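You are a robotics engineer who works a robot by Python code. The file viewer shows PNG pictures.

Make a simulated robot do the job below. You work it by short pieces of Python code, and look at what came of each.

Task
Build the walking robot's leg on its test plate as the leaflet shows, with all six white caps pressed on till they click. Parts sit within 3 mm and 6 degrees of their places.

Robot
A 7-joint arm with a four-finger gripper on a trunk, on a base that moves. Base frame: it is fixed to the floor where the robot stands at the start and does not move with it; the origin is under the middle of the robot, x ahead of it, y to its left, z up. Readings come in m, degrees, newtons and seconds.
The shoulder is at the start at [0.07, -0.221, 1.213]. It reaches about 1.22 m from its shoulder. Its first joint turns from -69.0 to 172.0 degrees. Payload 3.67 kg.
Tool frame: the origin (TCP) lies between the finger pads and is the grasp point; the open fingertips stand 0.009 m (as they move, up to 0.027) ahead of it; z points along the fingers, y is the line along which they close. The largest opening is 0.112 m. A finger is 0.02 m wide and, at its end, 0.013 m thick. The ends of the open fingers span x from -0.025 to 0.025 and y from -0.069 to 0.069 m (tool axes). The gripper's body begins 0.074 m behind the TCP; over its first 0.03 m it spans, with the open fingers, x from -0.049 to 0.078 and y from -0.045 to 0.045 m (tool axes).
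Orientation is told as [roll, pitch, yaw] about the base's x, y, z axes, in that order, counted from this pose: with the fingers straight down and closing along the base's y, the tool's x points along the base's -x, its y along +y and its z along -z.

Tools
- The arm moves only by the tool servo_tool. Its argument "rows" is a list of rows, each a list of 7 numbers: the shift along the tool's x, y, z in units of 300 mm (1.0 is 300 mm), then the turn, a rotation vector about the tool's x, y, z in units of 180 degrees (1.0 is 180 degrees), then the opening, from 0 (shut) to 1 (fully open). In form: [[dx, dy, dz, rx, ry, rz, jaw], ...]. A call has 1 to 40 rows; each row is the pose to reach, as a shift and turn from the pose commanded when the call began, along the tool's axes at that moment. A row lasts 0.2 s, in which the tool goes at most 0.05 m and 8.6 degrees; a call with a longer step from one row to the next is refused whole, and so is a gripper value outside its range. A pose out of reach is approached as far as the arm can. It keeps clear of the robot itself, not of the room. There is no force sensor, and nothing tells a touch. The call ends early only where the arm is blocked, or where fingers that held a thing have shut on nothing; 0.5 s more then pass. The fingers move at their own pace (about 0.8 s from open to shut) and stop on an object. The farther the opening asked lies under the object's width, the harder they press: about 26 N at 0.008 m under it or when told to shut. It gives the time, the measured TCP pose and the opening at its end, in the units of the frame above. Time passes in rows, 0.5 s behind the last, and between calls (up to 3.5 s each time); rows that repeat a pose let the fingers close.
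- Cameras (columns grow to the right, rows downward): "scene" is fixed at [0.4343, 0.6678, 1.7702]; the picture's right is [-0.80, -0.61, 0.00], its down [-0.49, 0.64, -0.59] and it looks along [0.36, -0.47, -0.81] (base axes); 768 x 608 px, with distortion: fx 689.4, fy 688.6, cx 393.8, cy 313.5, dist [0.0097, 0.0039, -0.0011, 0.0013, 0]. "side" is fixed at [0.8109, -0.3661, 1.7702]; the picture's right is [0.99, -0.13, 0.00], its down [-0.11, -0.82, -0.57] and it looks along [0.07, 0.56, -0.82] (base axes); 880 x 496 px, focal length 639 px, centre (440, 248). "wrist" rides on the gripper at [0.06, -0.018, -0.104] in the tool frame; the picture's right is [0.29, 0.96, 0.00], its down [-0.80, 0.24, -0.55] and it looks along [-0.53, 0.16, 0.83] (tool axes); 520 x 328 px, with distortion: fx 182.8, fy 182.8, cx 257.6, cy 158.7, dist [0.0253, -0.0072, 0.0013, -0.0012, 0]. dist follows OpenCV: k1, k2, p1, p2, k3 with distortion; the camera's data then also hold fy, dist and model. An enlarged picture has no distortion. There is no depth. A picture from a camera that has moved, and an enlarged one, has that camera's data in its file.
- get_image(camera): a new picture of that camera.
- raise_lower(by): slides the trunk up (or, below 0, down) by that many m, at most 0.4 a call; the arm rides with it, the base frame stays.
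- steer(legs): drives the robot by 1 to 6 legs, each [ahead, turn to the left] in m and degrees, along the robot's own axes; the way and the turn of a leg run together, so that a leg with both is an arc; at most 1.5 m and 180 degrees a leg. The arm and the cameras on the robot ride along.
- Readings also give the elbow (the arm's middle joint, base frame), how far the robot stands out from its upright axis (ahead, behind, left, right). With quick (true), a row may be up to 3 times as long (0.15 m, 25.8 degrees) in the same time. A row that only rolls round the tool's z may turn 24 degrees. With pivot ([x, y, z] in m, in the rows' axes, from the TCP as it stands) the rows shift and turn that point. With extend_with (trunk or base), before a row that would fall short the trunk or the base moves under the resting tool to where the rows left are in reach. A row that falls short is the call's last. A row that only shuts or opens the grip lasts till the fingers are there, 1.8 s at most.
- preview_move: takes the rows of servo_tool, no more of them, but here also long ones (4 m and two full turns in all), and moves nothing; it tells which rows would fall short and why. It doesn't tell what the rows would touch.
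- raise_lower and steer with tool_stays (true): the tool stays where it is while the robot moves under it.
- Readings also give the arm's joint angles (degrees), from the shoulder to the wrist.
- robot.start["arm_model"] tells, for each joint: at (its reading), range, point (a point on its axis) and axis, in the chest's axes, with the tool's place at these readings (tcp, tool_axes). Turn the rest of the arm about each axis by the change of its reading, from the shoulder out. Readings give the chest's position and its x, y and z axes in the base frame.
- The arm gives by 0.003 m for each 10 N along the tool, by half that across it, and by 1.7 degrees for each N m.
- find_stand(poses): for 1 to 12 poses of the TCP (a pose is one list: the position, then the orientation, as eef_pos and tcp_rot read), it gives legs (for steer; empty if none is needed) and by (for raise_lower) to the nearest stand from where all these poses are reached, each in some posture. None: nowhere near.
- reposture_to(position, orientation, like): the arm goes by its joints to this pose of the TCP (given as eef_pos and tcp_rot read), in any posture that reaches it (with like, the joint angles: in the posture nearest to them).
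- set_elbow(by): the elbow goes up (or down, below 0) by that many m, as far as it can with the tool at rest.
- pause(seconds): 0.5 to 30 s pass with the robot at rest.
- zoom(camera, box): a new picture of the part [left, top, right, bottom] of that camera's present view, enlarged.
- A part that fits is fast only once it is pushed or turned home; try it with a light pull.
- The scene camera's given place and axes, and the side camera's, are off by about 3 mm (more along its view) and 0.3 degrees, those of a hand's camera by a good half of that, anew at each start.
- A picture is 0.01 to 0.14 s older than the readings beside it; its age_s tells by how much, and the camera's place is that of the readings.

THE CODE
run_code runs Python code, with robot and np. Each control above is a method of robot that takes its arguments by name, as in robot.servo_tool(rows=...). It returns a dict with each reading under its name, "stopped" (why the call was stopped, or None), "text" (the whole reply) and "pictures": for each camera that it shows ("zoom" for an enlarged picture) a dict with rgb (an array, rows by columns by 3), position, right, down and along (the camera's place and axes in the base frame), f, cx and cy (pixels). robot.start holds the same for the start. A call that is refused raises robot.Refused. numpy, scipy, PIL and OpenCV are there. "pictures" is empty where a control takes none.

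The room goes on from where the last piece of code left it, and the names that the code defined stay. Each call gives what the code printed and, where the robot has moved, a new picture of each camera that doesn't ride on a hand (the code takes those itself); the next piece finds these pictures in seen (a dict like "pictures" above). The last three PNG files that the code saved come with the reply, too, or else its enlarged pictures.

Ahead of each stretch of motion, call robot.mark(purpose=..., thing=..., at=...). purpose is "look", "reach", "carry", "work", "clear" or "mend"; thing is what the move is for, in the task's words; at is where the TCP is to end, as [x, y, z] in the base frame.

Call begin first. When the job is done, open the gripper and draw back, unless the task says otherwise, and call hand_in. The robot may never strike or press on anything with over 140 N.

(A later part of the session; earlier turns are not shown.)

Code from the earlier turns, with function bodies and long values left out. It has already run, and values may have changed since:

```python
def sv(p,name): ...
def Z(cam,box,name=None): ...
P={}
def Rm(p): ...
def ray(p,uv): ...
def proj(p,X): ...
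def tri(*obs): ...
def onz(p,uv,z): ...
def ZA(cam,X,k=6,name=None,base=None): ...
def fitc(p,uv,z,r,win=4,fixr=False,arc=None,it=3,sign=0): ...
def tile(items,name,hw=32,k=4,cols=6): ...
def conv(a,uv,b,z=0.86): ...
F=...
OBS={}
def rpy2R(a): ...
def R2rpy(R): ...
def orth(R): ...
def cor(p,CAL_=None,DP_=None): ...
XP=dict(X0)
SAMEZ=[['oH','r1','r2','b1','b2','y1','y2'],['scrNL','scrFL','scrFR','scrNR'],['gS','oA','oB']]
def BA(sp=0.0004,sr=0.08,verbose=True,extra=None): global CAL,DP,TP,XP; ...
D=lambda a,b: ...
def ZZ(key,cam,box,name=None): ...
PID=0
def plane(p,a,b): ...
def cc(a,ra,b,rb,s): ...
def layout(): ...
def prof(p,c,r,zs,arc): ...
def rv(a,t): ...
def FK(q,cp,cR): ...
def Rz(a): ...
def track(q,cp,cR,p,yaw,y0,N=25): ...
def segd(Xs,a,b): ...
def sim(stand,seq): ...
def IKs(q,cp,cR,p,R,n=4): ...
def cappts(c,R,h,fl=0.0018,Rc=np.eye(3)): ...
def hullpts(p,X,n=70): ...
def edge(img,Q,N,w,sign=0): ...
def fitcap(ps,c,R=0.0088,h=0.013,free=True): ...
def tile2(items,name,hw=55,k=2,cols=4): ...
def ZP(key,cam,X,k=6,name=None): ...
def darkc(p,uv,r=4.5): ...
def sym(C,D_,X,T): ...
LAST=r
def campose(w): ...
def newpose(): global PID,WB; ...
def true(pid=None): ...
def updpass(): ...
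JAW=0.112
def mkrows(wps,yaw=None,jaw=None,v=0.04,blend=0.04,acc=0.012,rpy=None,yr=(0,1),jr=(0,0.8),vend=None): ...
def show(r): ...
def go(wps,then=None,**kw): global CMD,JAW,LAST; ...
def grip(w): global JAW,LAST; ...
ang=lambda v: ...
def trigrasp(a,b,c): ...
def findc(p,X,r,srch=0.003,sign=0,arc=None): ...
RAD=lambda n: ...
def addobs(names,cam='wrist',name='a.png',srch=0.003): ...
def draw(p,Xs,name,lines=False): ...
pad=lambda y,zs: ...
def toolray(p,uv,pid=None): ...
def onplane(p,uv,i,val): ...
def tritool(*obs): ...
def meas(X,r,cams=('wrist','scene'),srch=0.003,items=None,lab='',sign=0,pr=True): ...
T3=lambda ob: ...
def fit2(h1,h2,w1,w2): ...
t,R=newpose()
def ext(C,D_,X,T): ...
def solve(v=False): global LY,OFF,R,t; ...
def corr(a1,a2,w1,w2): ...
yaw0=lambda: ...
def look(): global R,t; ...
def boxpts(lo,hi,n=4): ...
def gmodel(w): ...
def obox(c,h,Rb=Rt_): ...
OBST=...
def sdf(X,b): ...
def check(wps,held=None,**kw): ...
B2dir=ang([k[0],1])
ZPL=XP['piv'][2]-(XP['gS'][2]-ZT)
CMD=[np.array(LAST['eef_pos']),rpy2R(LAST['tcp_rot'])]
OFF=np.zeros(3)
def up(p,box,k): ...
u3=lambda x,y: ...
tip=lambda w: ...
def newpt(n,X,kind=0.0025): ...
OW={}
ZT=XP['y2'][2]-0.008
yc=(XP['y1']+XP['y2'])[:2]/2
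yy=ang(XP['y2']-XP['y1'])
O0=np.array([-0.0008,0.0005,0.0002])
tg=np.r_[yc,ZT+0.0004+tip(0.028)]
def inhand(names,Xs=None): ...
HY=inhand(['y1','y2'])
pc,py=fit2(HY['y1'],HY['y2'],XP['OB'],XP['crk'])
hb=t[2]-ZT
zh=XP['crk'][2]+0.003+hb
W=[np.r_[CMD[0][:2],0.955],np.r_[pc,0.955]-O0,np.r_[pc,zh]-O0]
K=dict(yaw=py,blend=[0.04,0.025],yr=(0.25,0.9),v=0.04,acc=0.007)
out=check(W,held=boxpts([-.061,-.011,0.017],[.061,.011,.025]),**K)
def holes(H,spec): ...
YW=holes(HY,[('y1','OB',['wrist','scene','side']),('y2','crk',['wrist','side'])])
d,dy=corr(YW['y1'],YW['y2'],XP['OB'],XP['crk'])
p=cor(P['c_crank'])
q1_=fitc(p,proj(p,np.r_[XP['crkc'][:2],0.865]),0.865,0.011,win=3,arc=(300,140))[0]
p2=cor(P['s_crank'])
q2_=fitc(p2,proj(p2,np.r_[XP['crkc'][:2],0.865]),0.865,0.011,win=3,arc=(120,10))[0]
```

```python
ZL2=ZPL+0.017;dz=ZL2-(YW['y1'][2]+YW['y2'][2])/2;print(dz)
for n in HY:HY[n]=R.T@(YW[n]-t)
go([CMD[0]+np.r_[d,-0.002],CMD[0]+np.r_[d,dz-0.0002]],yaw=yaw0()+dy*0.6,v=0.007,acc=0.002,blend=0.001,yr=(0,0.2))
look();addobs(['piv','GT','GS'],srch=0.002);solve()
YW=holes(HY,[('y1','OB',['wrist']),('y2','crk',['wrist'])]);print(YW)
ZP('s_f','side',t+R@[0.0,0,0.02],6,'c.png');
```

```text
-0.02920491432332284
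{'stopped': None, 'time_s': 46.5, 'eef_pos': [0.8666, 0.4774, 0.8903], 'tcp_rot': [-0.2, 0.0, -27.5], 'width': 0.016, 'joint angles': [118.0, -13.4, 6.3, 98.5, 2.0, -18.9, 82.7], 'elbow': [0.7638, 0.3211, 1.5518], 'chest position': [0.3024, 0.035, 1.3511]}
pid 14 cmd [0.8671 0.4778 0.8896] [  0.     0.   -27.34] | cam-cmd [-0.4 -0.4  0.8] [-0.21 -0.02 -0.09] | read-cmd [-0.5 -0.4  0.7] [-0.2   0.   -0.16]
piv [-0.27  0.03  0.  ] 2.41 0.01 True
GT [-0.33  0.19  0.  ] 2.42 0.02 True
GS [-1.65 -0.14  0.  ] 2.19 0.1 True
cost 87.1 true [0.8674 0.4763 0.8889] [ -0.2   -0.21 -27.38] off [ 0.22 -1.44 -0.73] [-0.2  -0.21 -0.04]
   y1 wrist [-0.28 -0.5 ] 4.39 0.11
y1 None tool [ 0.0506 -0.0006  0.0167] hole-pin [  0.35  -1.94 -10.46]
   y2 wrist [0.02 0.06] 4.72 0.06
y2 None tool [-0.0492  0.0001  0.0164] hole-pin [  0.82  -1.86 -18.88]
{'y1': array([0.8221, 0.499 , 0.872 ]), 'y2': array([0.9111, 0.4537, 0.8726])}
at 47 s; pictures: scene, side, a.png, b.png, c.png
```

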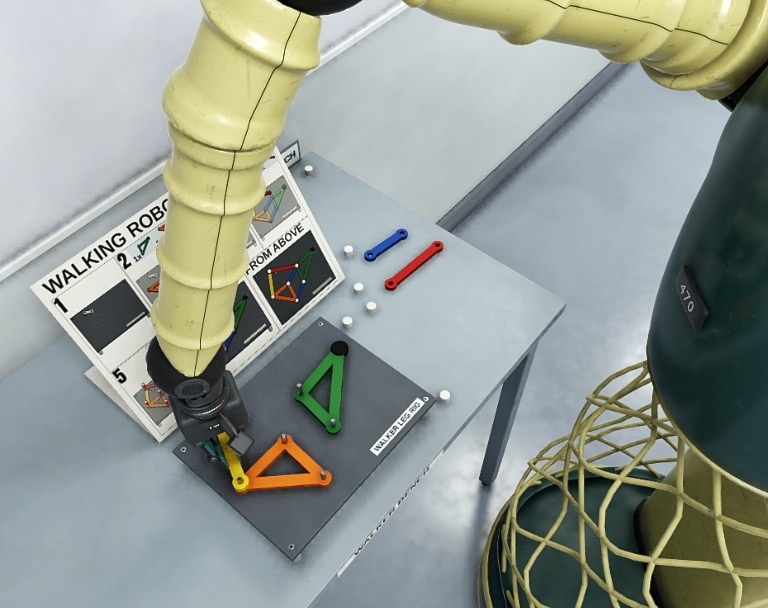

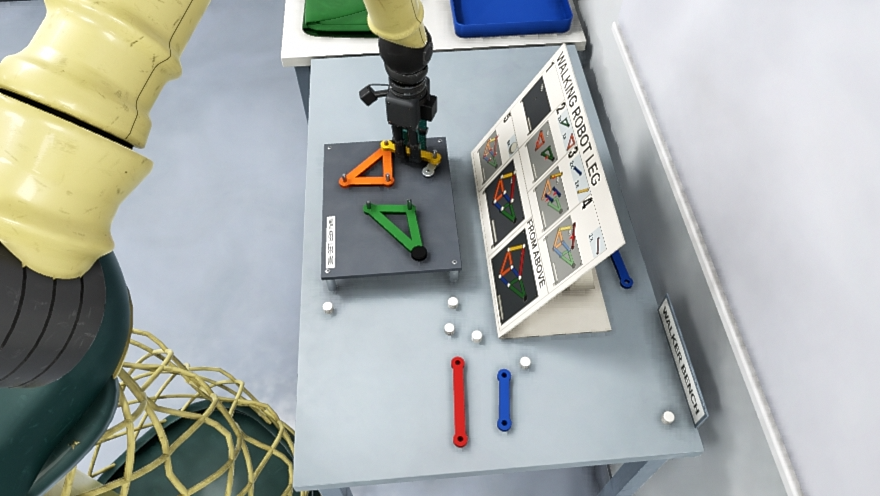

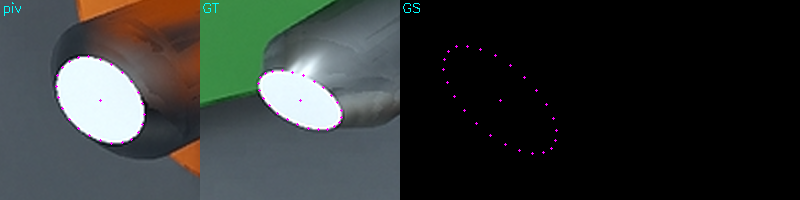

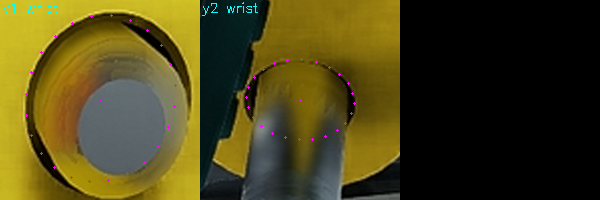

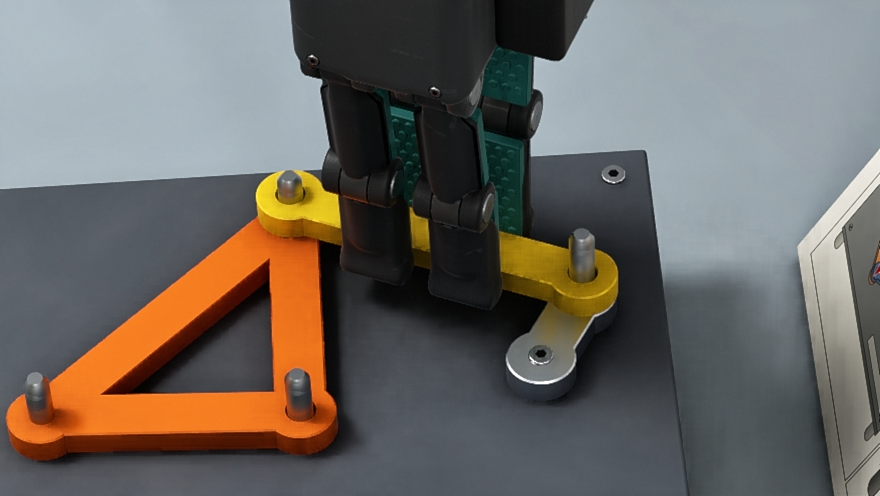

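```python
OBS['GS']=[o for o in OBS['GS'] if o[0]!='w14_GS'];solve()
def addobs(names,cam='wrist',name='a.png',srch=0.002):
    items=[]
    for n in names:
        k='%s%d_%s'%({'wrist':'w','scene':'c','side':'s'}[cam],PID,n);p=ZP(k,cam,XP[n],6 if cam!='wrist' else 5);u=proj(p,XP[n]);h_,w_=p['rgb'].shape[:2]
        if not(25<u[0]<w_-25 and 25<u[1]<h_-25):print(n,'out of view');continue
        q,rr,e=findc(p,XP[n],RAD(n),srch,sign=0 if F[n][1]==0.0025 else 1);ok=abs(rr-RAD(n))<0.00016 and e<0.11
        print(n,((onz(p,q,XP[n][2])-XP[n])*1000).round(2),round(rr*1000,2),round(e,2),ok)
        OBS[n]=[o for o in OBS[n] if o[0]!=k]
        if ok:OBS[n].append((k,q))
        items.append((p,q,XP[n][2],rr,n))
    if name and items:tile(items,name,hw=50,k=2,cols=4)
def pins(names,cams=('scene',),name='b.png'):
    items=[];out={}
    for n in names:
        ob=meas(XP[n],0.0024,cams=cams,items=items,lab=n+'x',srch=0.0012);out[n]=T3(ob)[0] if len(ob)>1 else onz(*ob[0][:2],XP[n][2])
    tile(items,name,hw=30,k=3,cols=6);return out
robot.mark(purpose='clear',thing='yellow bar',at=[0.867,0.478,0.94])
grip(0.028)
O0=np.array([-0.0003,0.0002,0.0001])
bc=(XP['b1']+XP['b2'])[:2]/2;by=ang(XP['b2']-XP['b1']);tg=np.r_[bc,ZT+0.0002+tip(0.028)]
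W=[np.r_[CMD[0][:2],0.955],[0.9,0.2,0.95],np.r_[bc,0.9]-O0,tg-O0];K=dict(yaw=by,blend=[0.03,0.1,0.035],yr=(0.1,0.85),acc=0.008)
out=check(W,**K);assert out.get('leaflet',(1,))[0]>0.02
robot.mark(purpose='reach',thing='first blue bar',at=tg.tolist())
go(W,then=0.006,**K);look();sv(WB,'c.png')
PN=pins(['OA','OB','GT','GS','piv','crk'])
```

```text
cost 33.9 true [0.8669 0.4776 0.8903] [ -0.21  -0.01 -27.45] off [-0.26 -0.14  0.69] [-0.21 -0.01 -0.11]
{'stopped': None, 'time_s': 47.1, 'eef_pos': [0.8675, 0.4778, 0.8903], 'tcp_rot': [-0.2, 0.1, -27.5], 'width': 0.0284, 'joint angles': [117.9, -13.3, 6.3, 98.5, 2.0, -18.8, 82.6], 'elbow': [0.7626, 0.3206, 1.5562], 'chest position': [0.3023, 0.0352, 1.3511]}
21 rows {'plate': (0.013, 0), 'work': (-0.025, 0), 'leaflet': (0.043, 14)} q [119.  32. -14. 121.  14.   8.  94.] e 0.0 every row is in reach
{'stopped': None, 'time_s': 52.2, 'eef_pos': [0.963, -0.0066, 0.8264], 'tcp_rot': [-0.2, -0.1, -100.4], 'width': 0.0165, 'joint angles': [118.7, 31.6, -14.2, 121.5, 12.9, 7.4, 95.7], 'elbow': [0.9888, -0.0159, 1.5301], 'chest position': [0.302, 0.0351, 1.3495]}
pid 15 cmd [ 0.9613 -0.0074  0.8274] [   0.      0.   -100.59] | cam-cmd [-0.8  0.2  0.6] [-0.17 -0.09  0.08] | read-cmd [ 1.7  0.8 -1. ] [-0.2  -0.1   0.19]
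   OAx scene [-0.12  0.33] 2.42 0.03
   OBx scene [0.05 0.13] 2.43 0.04
   GTx scene [0.02 0.01] 2.43 0.03
   GSx scene [-0.1   0.03] 2.42 0.03
   pivx scene [-0.05  0.08] 2.43 0.05
   crkx scene [-0.07  0.11] 2.46 0.09
at 52 s; pictures: scene, side, c.png, b.png
```

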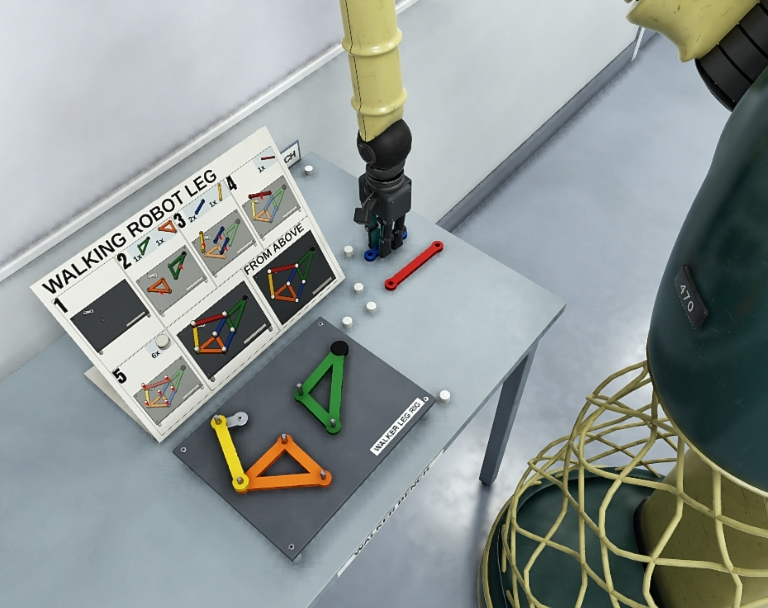

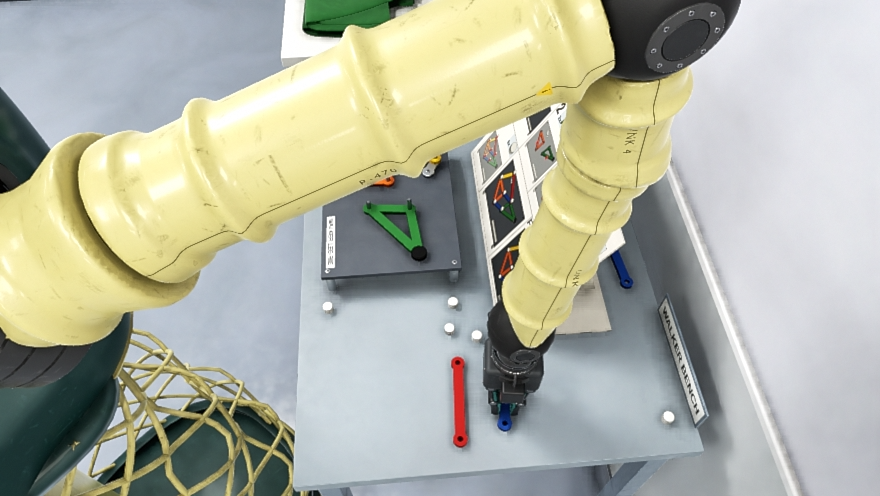

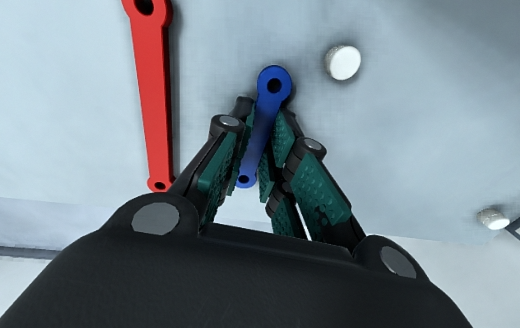

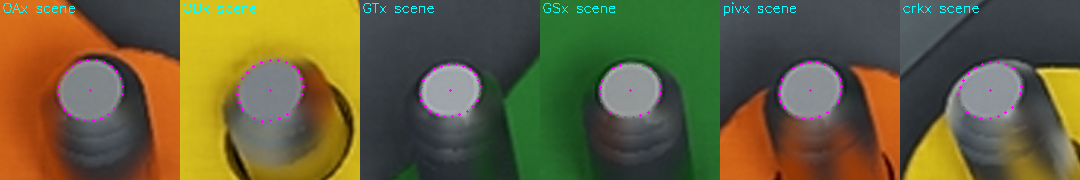

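```python
addobs(['r2'],name=None);solve()
HB=inhand(['b1','b2']);assert abs(np.linalg.norm(HB['b1']-HB['b2'])-0.0787)<0.001
print('pins',D('piv','GT'),D('b1','b2'),D('crk','GT'),D('r1','r2'),np.linalg.norm((PN['OA']-PN['GS'])[:2]))
pc,py=fit2(HB['b1'],HB['b2'],XP['piv'],XP['GT']);hb=t[2]-ZT;zh=XP['GT'][2]+0.003+hb;print(pc,py,hb)
W=[np.r_[CMD[0][:2],0.9],[0.89,0.17,0.958],np.r_[pc,0.955]-O0,np.r_[pc,zh]-O0];K=dict(yaw=py,blend=[0.035,0.1,0.025],yr=(0.2,0.9),v=0.04,acc=0.007)
BAR=boxpts([-.051,-.011,0.017],[.051,.011,.025])
out=check(W,held=BAR,**K)
assert out.get('leaflet',(1,))[0]>0.02 and out['plate'][0]>0.005
robot.mark(purpose='carry',thing='first blue bar',at=[float(pc[0]),float(pc[1]),float(0.865+hb)])
go(W,**K);look();sv(WB,'a.png');ZP('c_f','scene',t+R@[0.0,0,0.02],5,'b.png');ZP('s_f','side',t+R@[0.0,0,0.03],6,'c.png');
```

```text
r2 [ 0.38 -0.6   0.  ] 4.34 0.03 True
cost 38.5 true [ 0.9618 -0.0066  0.8269] [  -0.19   -0.1  -100.47] off [ 0.48  0.8  -0.48] [-0.19 -0.1   0.12]
   b1 wrist [-0.18  0.14] 4.54 0.07
b1 [ 0.0387 -0.0005  0.0165]
   b2 wrist [0.58 0.12] 4.36 0.03
b2 [-0.0399  0.      0.0166]
len 0.07857090756144772
pins 78.76599828630494 78.68144034664967 124.51768853233251 124.66845560970393 0.07985372013955516
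[0.8341 0.3824] -65.57056091314386 0.024613355147463323
19 rows {'leaflet': (0.049, 4), 'foot': (0.057, 0), 'work': (-0.002, 18), 'plate': (0.037, 18)} q [125. -13.   5. 114.  19. -10. 102.] e 0.0 every row is in reach
{'stopped': None, 'time_s': 56.5, 'eef_pos': [0.8335, 0.3827, 0.9193], 'tcp_rot': [0.0, -0.3, -65.7], 'width': 0.0163, 'joint angles': [124.5, -13.0, 4.7, 113.9, 18.5, -10.4, 103.3], 'elbow': [0.7446, 0.3027, 1.6085], 'chest position': [0.3019, 0.0353, 1.3493]}
pid 16 cmd [0.8344 0.3822 0.9188] [  0.     0.   -65.57] | cam-cmd [-0.3  1.3  1. ] [-0.06 -0.26 -0.17] | read-cmd [-0.9  0.5  0.5] [-0.   -0.3  -0.13]
at 56 s; pictures: scene, side, a.png, b.png, c.png
```

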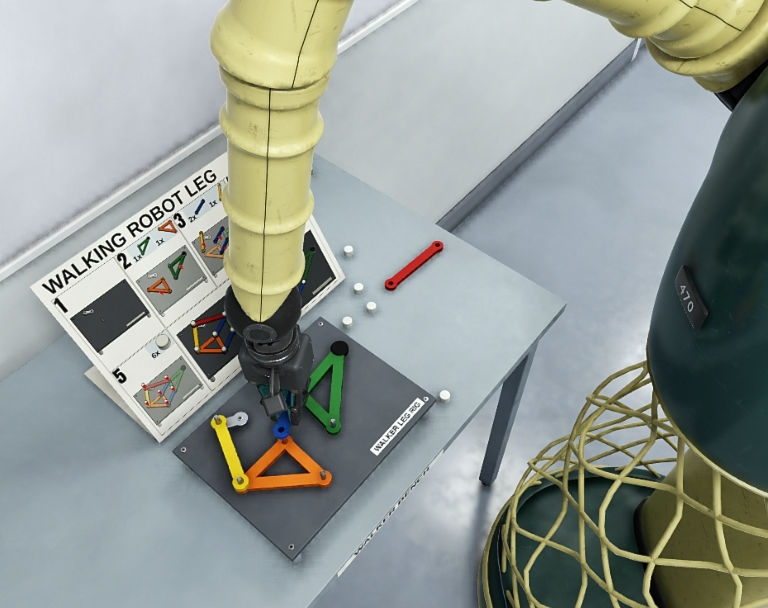

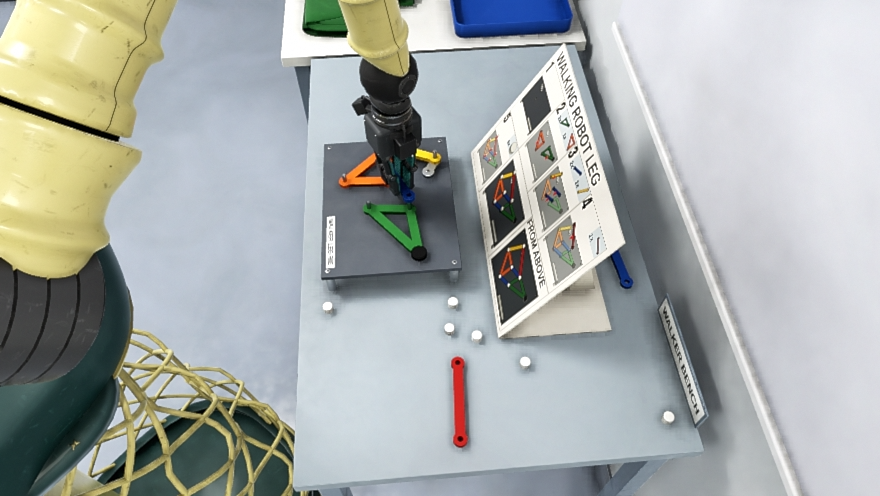

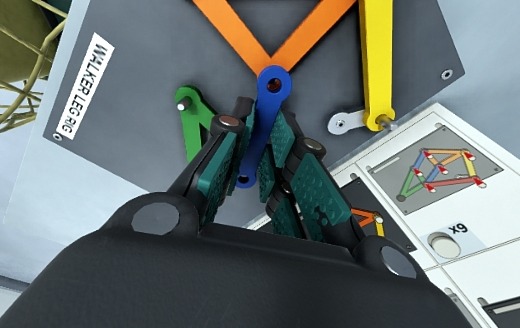

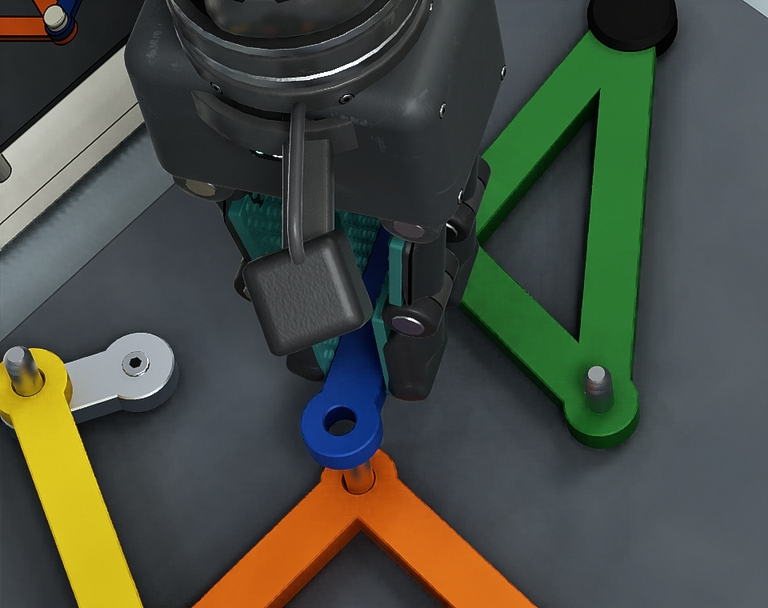

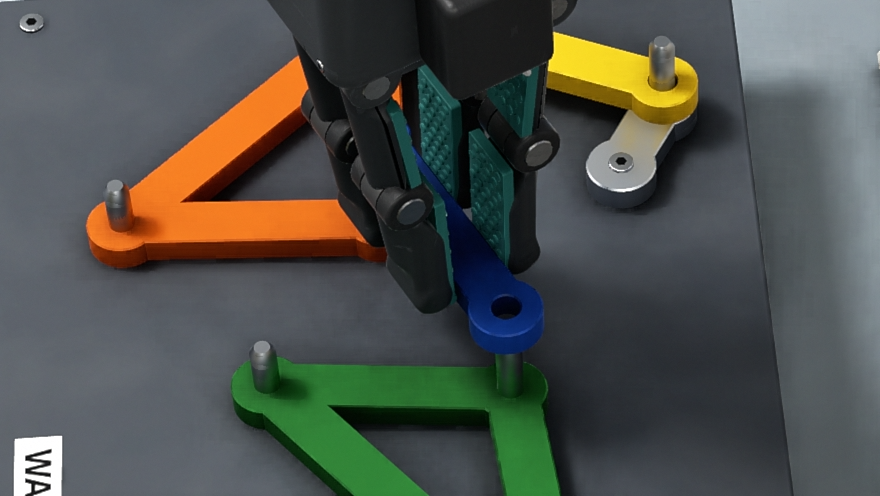

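```python
addobs(['GS','crk','crkc','scrFL','scrNR']);solve()
BW=holes(HB,[('b1','piv',['wrist','scene']),('b2','GT',['wrist','side'])])
d,dy=corr(BW['b1'],BW['b2'],XP['piv'],XP['GT']);print(d,dy)
```

```text
GS [ 0.16 -0.36  0.  ] 2.43 0.02 True
crk [ 0.39 -0.35  0.  ] 2.46 0.06 True
crkc [ 0.31 -0.36  0.  ] 1.68 0.06 True
scrFL [ 0.48 -0.34  0.  ] 1.7 0.05 True
scrNR [ 0.19 -0.07  0.  ] 1.69 0.06 True
cost 41.1 true [0.8339 0.3832 0.9188] [ -0.08  -0.3  -65.7 ] off [-0.51  0.91  0.03] [-0.08 -0.3  -0.13]
   b1 wrist [0.16 0.28] 4.54 0.06
   b1 scene [0.31 0.34] 4.51 0.08
b1 [0.07, 0.07] tool [ 0.039  -0.0003  0.0162] hole-pin [ 0.14  0.95 20.13]
   b2 wrist [ 0.35 -0.58] 4.69 0.09
   b2 side [ 0.32 -0.44] 4.34 0.07
b2 [0.0, 0.0] tool [-0.0405  0.0001  0.0165] hole-pin [ 0.05  0.17 11.15]
[-0.0001 -0.0006] 0.2937134389613334
at 56 s; pictures: a.png, b.png
```

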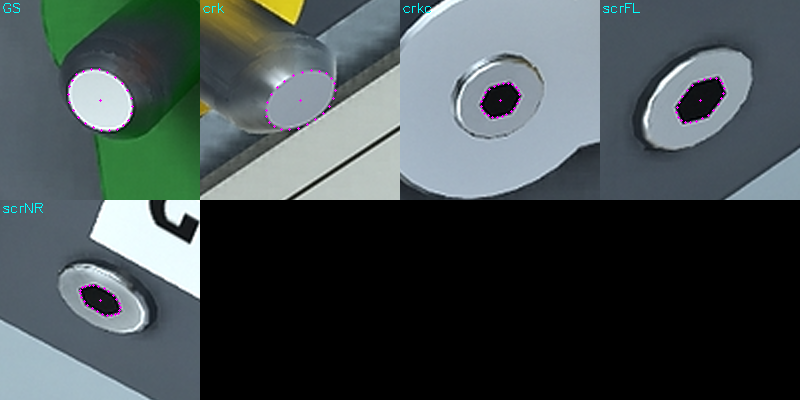

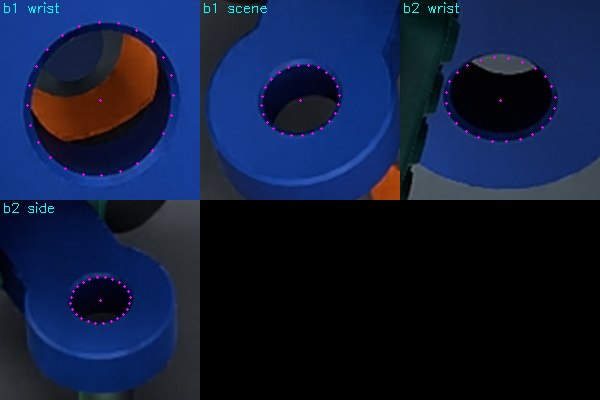

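```python
d=np.array([0.0,-0.0008]);dz=ZL2-(BW['b1'][2]+BW['b2'][2])/2;print(dz)
go([CMD[0]+np.r_[d,-0.002],CMD[0]+np.r_[d,dz-0.0002]],yaw=yaw0()+0.15,v=0.007,acc=0.002,blend=0.001,yr=(0,0.2))
look();addobs(['crk','crkc','scrFL','scrNR']);solve();sv(WB,'b.png')
ZP('s_f','side',t+R@[0.0,0,0.02],6,'c.png');
```

```text
-0.02895162297809928
{'stopped': None, 'time_s': 58.0, 'eef_pos': [0.8347, 0.3815, 0.8903], 'tcp_rot': [0.1, 0.1, -65.1], 'width': 0.0163, 'joint angles': [121.3, -12.6, 4.5, 112.7, 18.5, -8.0, 102.3], 'elbow': [0.755, 0.3086, 1.5838], 'chest position': [0.3012, 0.0357, 1.3506]}
pid 17 cmd [0.8344 0.3814 0.8896] [  0.     0.   -65.42] | cam-cmd [-1.2  0.8  0.2] [0.21 0.01 0.28] | read-cmd [0.3 0.1 0.7] [0.1  0.1  0.32]
crk [-0.34 -0.31  0.  ] 2.4 0.03 True
crkc [-0.13 -0.19  0.  ] 1.67 0.06 True
scrFL [-0.22 -0.42  0.  ] 1.7 0.06 True
scrNR [0.55 0.21 0.  ] 1.7 0.05 True
cost 44.0 true [0.8342 0.3821 0.8903] [  0.18   0.06 -65.17] off [-0.23  0.62  0.71] [0.18 0.06 0.26]
at 58 s; pictures: scene, side, a.png, b.png, c.png
```

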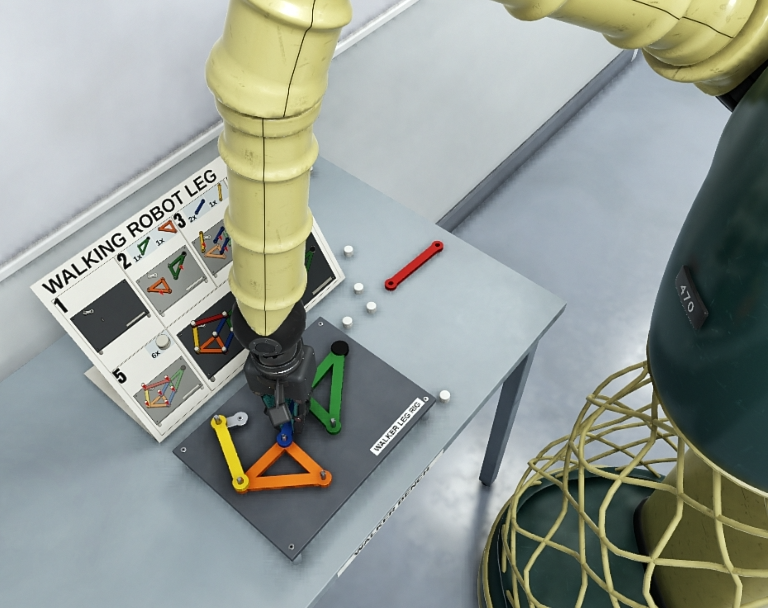

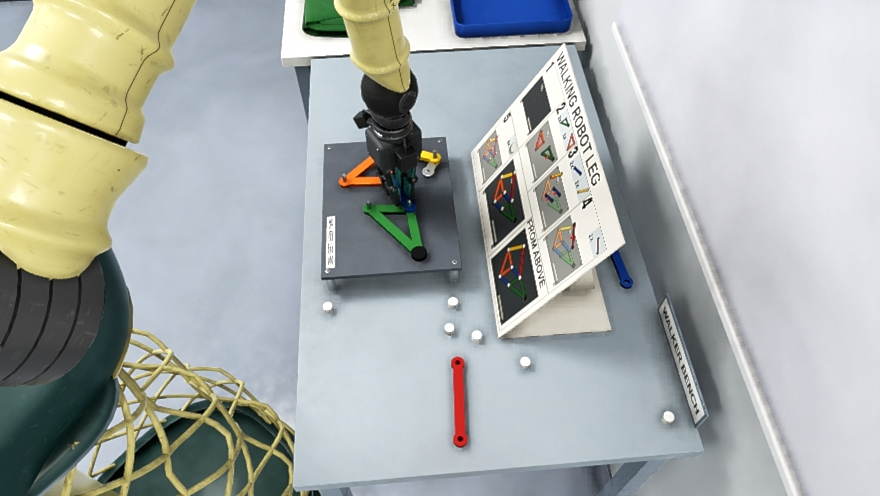

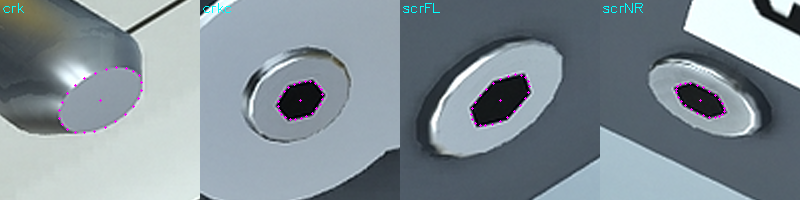

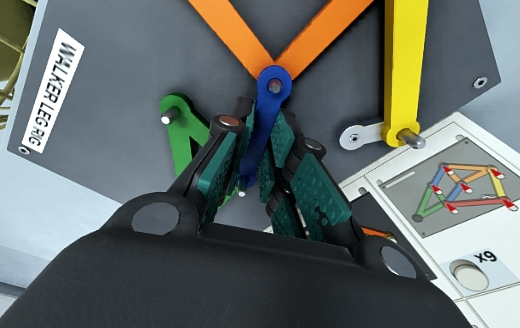

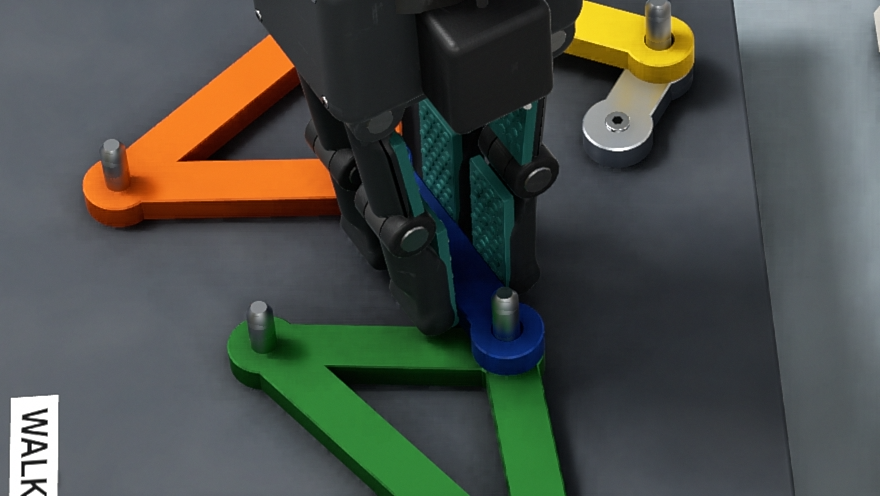

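```python
def release(w=0.028,up_=0.0015):
    global JAW,LAST,CMD
    row=[0,0,-up_/0.3,0,0,0,w/0.112];LAST=robot.servo_tool(rows=[row]);JAW=w;CMD=[CMD[0]+CMD[1]@[0,0,-up_],CMD[1]];show(LAST)
robot.mark(purpose='clear',thing='first blue bar',at=[0.834,0.382,0.94])
release()
u=np.array([np.cos(np.radians(B2dir)),np.sin(np.radians(B2dir))]);b2c=XP['bb1'][:2]+u*0.03934;b2y=B2dir-180;print(b2c,b2y)
W=[np.r_[CMD[0][:2],0.97],[1.04,0.28,1.15],[1.205,0.216,1.15],[1.205,0.216,1.03]];K=dict(yaw=b2y,blend=[0.04,0.1,0.05],yr=(0.1,0.7),acc=0.008)
out=check(W,**K);assert min(out.get(k,(1,))[0] for k in ['leaflet','leaflet/arm','rail','wall','wall/arm'])>0.015
robot.mark(purpose='reach',thing='second blue bar',at=[float(b2c[0]),float(b2c[1]),0.8275])
go(W,**K);look();sv(WB,'a.png');ZP('c_f','scene',t+R@[0.0,0,-0.05],3,'b.png');ZP('s_f','side',t+R@[0.0,0,0.0],3,'c.png');
```

```text
{'stopped': None, 'time_s': 58.8, 'eef_pos': [0.8343, 0.3813, 0.8916], 'tcp_rot': [0.2, 0.1, -65.5], 'width': 0.0276, 'joint angles': [121.4, -12.5, 4.5, 112.7, 18.7, -8.2, 102.4], 'elbow': [0.76, 0.3092, 1.5805], 'chest position': [0.3014, 0.0357, 1.3505]}
[1.2134 0.2158] -86.71192292868236
21 rows {'plate': (0.014, 0), 'work': (-0.025, 0), 'leaflet': (0.031, 18), 'wall': (0.035, 16), 'wall/arm': (0.033, 20), 'rail': (0.034, 20), 'strut': (0.046, 20)} q [125.  10. -17.  88.  14. -37.  99.] e 0.0 every row is in reach
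{'stopped': None, 'time_s': 63.3, 'eef_pos': [1.2061, 0.2162, 1.0309], 'tcp_rot': [0.2, 0.0, -86.7], 'width': 0.0276, 'joint angles': [124.7, 9.9, -18.0, 88.3, 15.4, -37.3, 98.6], 'elbow': [0.8937, 0.1416, 1.6128], 'chest position': [0.3023, 0.0348, 1.3511]}
pid 18 cmd [1.205 0.216 1.03 ] [  0.     0.   -86.71] | cam-cmd [ 1.2 -0.9  0.9] [ 0.07 -0.01  0.08] | read-cmd [1.1 0.2 0.9] [0.2  0.   0.01]
at 63 s; pictures: scene, side, a.png, b.png, c.png
```

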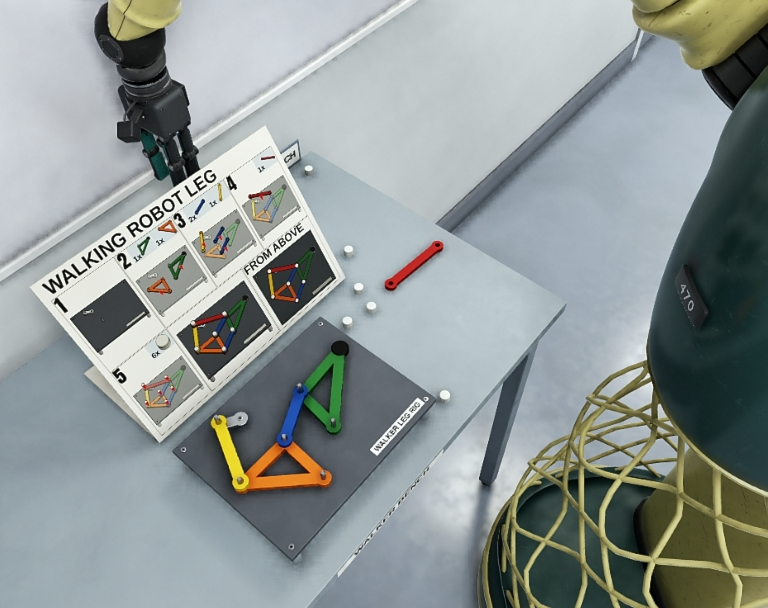

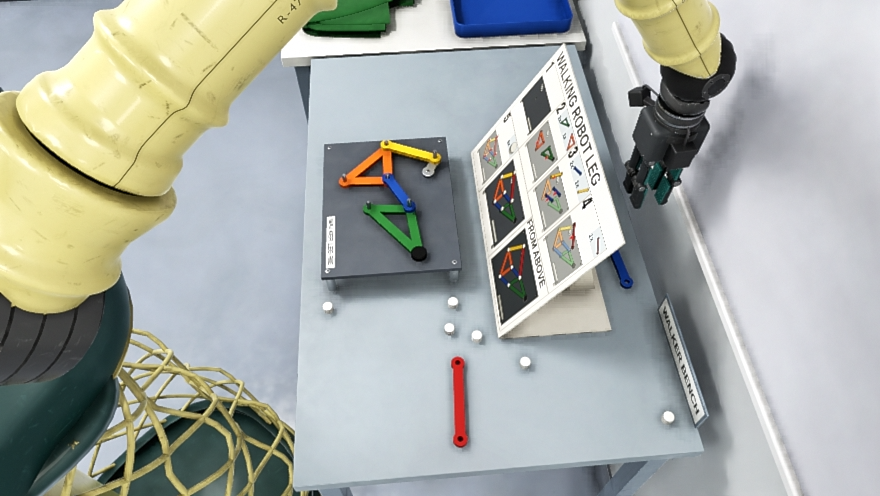

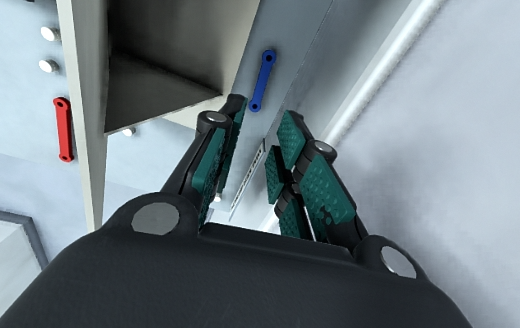

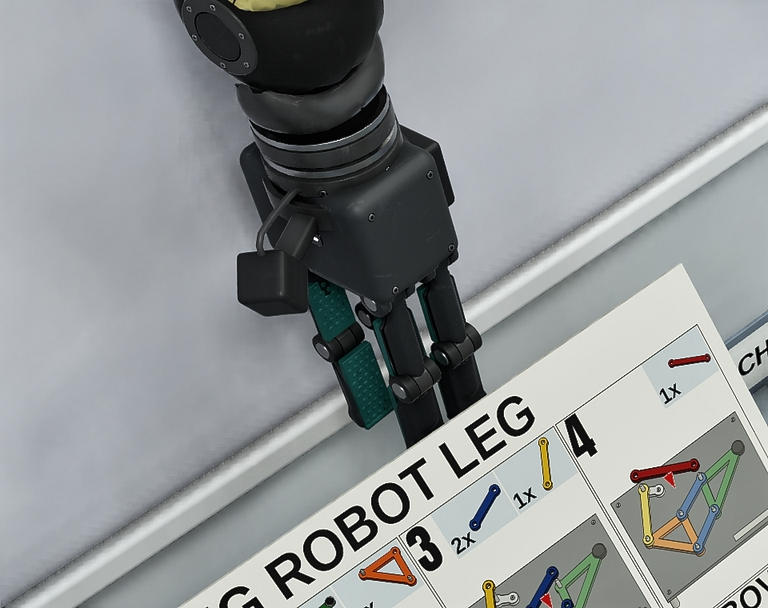

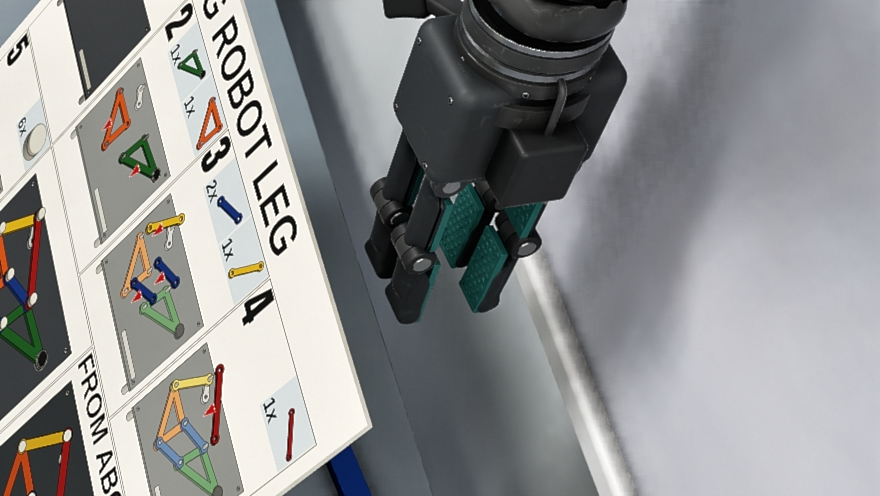

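```python
newpt('bb2',np.r_[XP['bb1'][:2]+u*0.0787,XP['bb1'][2]],0.0045);SAMEZ[0].append('bb2')
addobs(['bb1','bb2','r1','r2']);solve();print(XP['bb1'],XP['bb2'],D('bb1','bb2'),ang(XP['bb1']-XP['bb2']))
def sec(p,uv):
    o,d=ray(p,uv);f=lambda X:np.array([X[0]-0.0456*X[1],X[2]]);return f(o)+[0.0456*0.216,0],f(d)
def isec(a,b):
    s=np.linalg.solve(np.c_[a[1],-b[1]],b[0]-a[0]);return a[0]+s[0]*a[1]
wz=cor(ZZ('w_rail','wrist',[290,0,510,139],'b.png'))
wb,cf,sf=cor(WB),cor(P['c_f']),cor(P['s_f'])
for nm,wuv,cuv,suv in [('lower',(366,70),(200,506),(560,385)),('upper',(395,70),(200,468),(592,385))]:
    print(nm,isec(sec(wb,wuv),sec(cf,cuv)),isec(sec(sf,suv),sec(cf,cuv)))
PN=pins(['OA','OB','GT','GS'],cams=('scene','side'),name='c.png');print(np.linalg.norm((PN['OA']-PN['GS'])[:2]),np.linalg.norm((PN['GT']-XP['crk'])[:2]))
b2c=(XP['bb1']+XP['bb2'])[:2]/2;b2y=ang(XP['bb1']-XP['bb2']);tg=np.r_[b2c,ZT+0.0004+tip(0.028)]
check([np.r_[1.207,b2c[1],0.9],np.r_[b2c,0.86]-OFF,tg-OFF],yaw=b2y,v=0.03,acc=0.006)
```

```text
bb1 [-0.2   0.24  0.  ] 4.68 0.07 False
bb2 [-0.22  0.12  0.  ] 4.64 0.08 False
r1 [0.42 0.17 0.  ] 4.33 0.08 True
r2 [ 0.19 -0.09  0.  ] 4.7 0.1 False
cost 45.9 true [1.2058 0.2161 1.0311] [  0.07  -0.01 -86.7 ] off [0.79 0.13 1.14] [ 0.07 -0.01  0.01]
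[1.2158 0.1764 0.8104] [1.2112 0.2551 0.8104] 78.79357294187018 -86.64329453013617
lower [1.2662 0.9816] [1.2667 0.9811]
upper [1.2811 0.9894] [1.2756 0.9943]
   OAx scene [-0.12  0.33] 2.42 0.02
   OAx side [-0.05  0.15] 2.45 0.09
   OBx scene [0.06 0.12] 2.43 0.05
   OBx side [ 0.18 -0.14] 2.34 0.14
   GTx scene [-0.12 -0.65] 2.41 0.05
   GTx side [-0.11 -0.72] 2.47 0.07
   GSx scene [-0.21 -0.41] 2.41 0.05
   GSx side [-0.18 -0.52] 2.5 0.09
0.08017313150271062 0.12516678206495258
12 rows {'leaflet': (0.023, 4), 'strut': (-0.003, 8), 'rail': (0.009, 11), 'wall': (0.027, 9), 'wall/arm': (0.025, 9), 'leaflet/arm': (0.015, 11), 'foot': (0.011, 10), 'rail/arm': (0.032, 11), 'strut/arm': (0.053, 11)} q [106.  14. -12.  77.  17. -29.  97.] e 0.0 every row is in reach
at 63 s; pictures: scene, side, a.png, b.png, c.png
```

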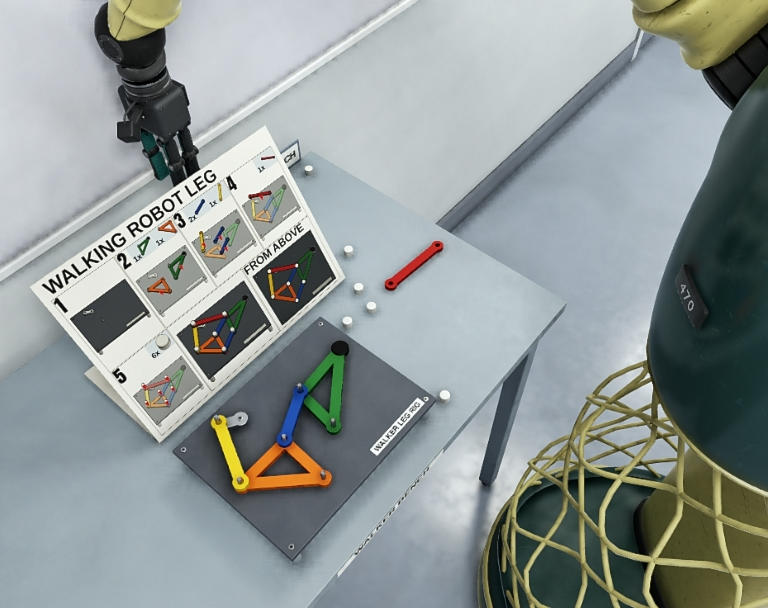

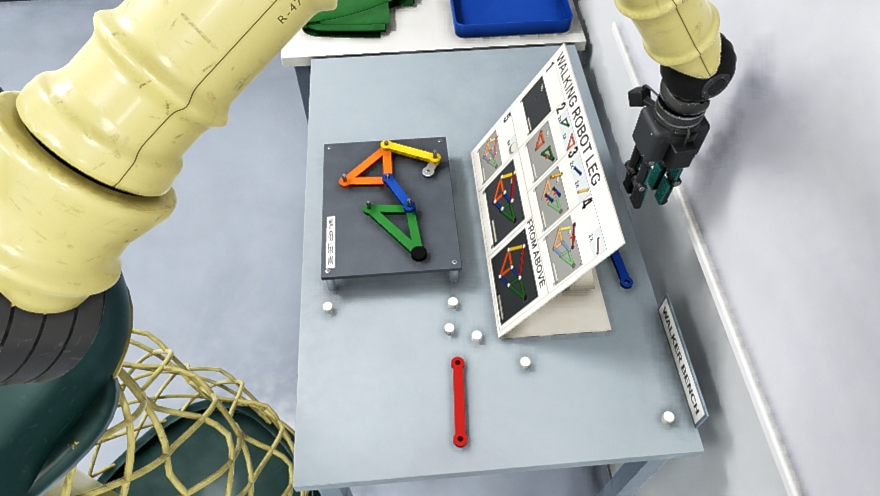

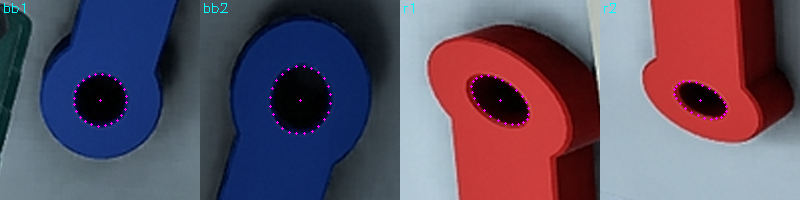

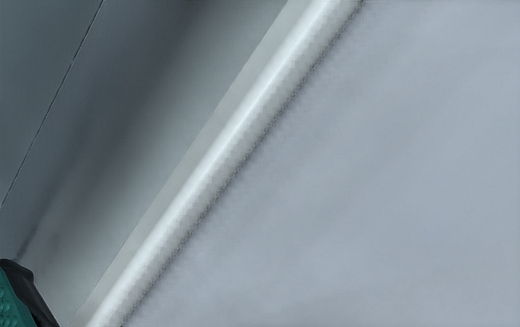

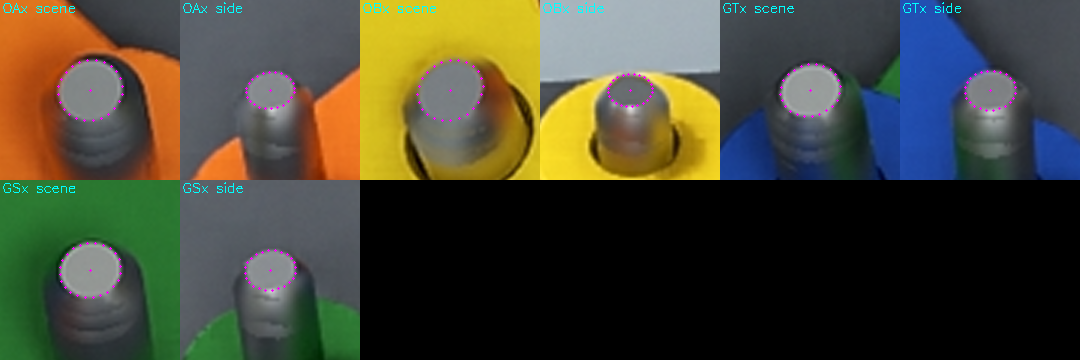

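```python
OBST.pop('strut')
def renew(n,X,ks):
    global OBS
    old='%s_old%d'%(n,PID);XP[old]=XP[n];OBS[old]=OBS[n];F[old]=F[n];newpt(n,X)
    for k in ks:OBS[n].append((k,findc(cor(P[k]),XP[n],0.0024,0.0004)[0]))
for n in ['OA','GT','GS']:renew(n,PN[n],['c18_%sx'%n,'s18_%sx'%n])
go([np.r_[1.208,b2c[1],0.92],np.r_[b2c,0.86]-OFF],yaw=b2y,v=0.03,acc=0.006)
look();sv(WB,'a.png');ZP('c_f','scene',t+R@[0.0,0,-0.25],3,'b.png');ZP('s_f','side',t+R@[0.0,0,-0.17],2.5,'c.png');
check([tg-OFF],v=0.012,acc=0.004)
```

```text
{'stopped': None, 'time_s': 66.0, 'eef_pos': [1.2139, 0.2152, 0.8603], 'tcp_rot': [0.2, 0.1, -86.7], 'width': 0.0276, 'joint angles': [108.9, 13.5, -13.1, 79.6, 16.5, -29.8, 97.8], 'elbow': [0.9492, 0.1535, 1.48], 'chest position': [0.3024, 0.0346, 1.3507]}
pid 19 cmd [1.2127 0.2156 0.8589] [  0.     0.   -86.64] | cam-cmd [ 1.2 -0.2  0.7] [ 0.06 -0.02 -0.06] | read-cmd [ 1.2 -0.4  1.4] [ 0.2   0.1  -0.06]
6 rows {'leaflet': (0.044, 0), 'leaflet/arm': (0.015, 5), 'foot': (0.011, 3), 'rail': (0.009, 5), 'rail/arm': (0.032, 5), 'wall': (0.027, 0), 'wall/arm': (0.025, 0)} q [106.  14. -12.  77.  17. -29.  98.] e 0.0 every row is in reach
at 66 s; pictures: scene, side, a.png, b.png, c.png
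```

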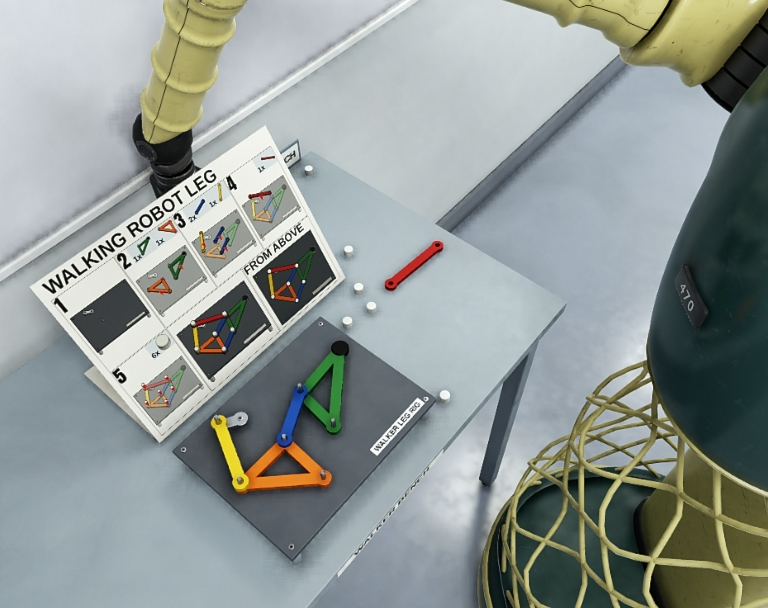

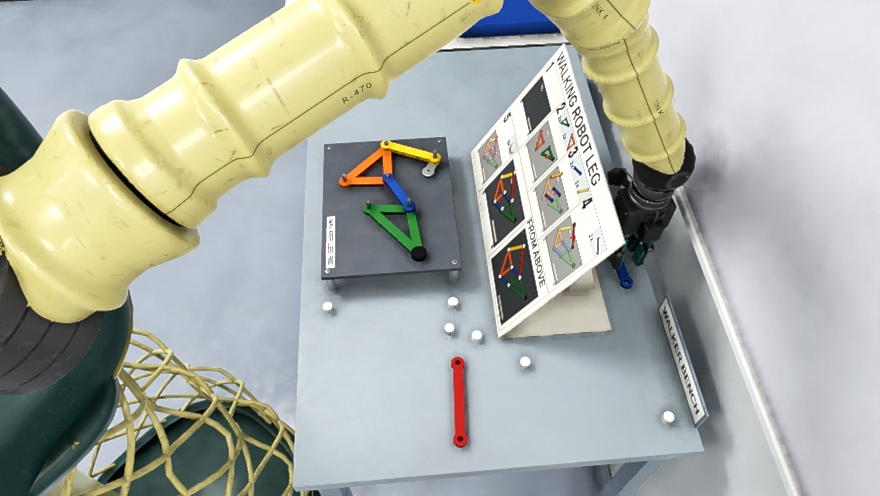

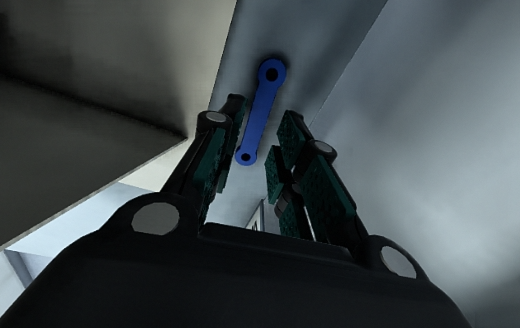

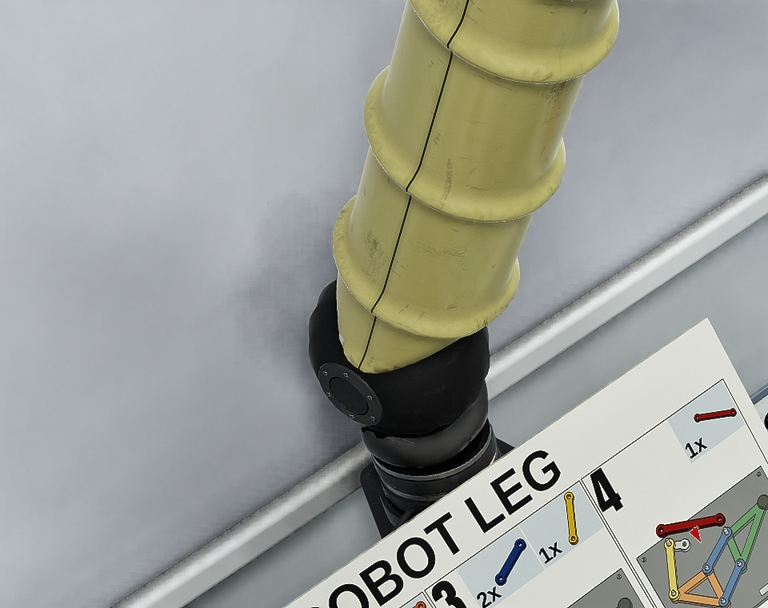

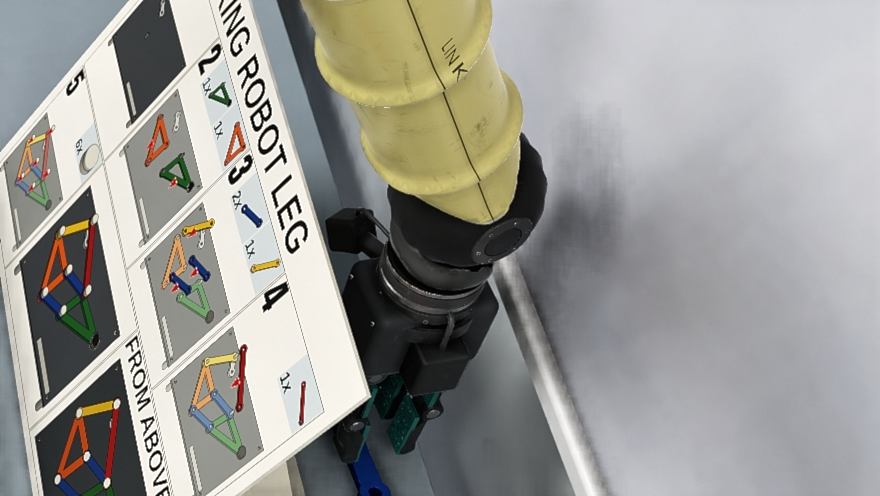

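```python
go([tg-OFF],v=0.012,acc=0.004,then=0.006)
look();sv(WB,'b.png');ZP('s_f','side',t+R@[0.0,0,-0.1],2.5,'c.png');print(t)
HB2=inhand(['bb2','bb1'])
```

```text
{'stopped': None, 'time_s': 67.8, 'eef_pos': [1.2133, 0.2156, 0.8265], 'tcp_rot': [0.1, 0.0, -86.8], 'width': 0.0159, 'joint angles': [105.6, 13.8, -12.3, 77.3, 17.1, -29.0, 97.6], 'elbow': [0.9535, 0.1579, 1.4526], 'chest position': [0.3024, 0.0346, 1.3507]}
pid 20 cmd [1.2127 0.2156 0.8265] [  0.     0.   -86.64] | cam-cmd [ 1.1 -0.7  0.6] [ 0.03 -0.04 -0.15] | read-cmd [ 0.6 -0.  -0. ] [ 0.1   0.   -0.16]
[1.2134 0.2157 0.8271]
   bb2 wrist [-0.16  0.53] 4.35 0.03
bb2 [ 0.04   -0.0001  0.0167]
   bb1 wrist [-0.35  0.65] 4.37 0.05
bb1 [-0.0386 -0.0001  0.0167]
len 0.07866473866665061
at 68 s; pictures: scene, side, b.png, c.png, a.png
```

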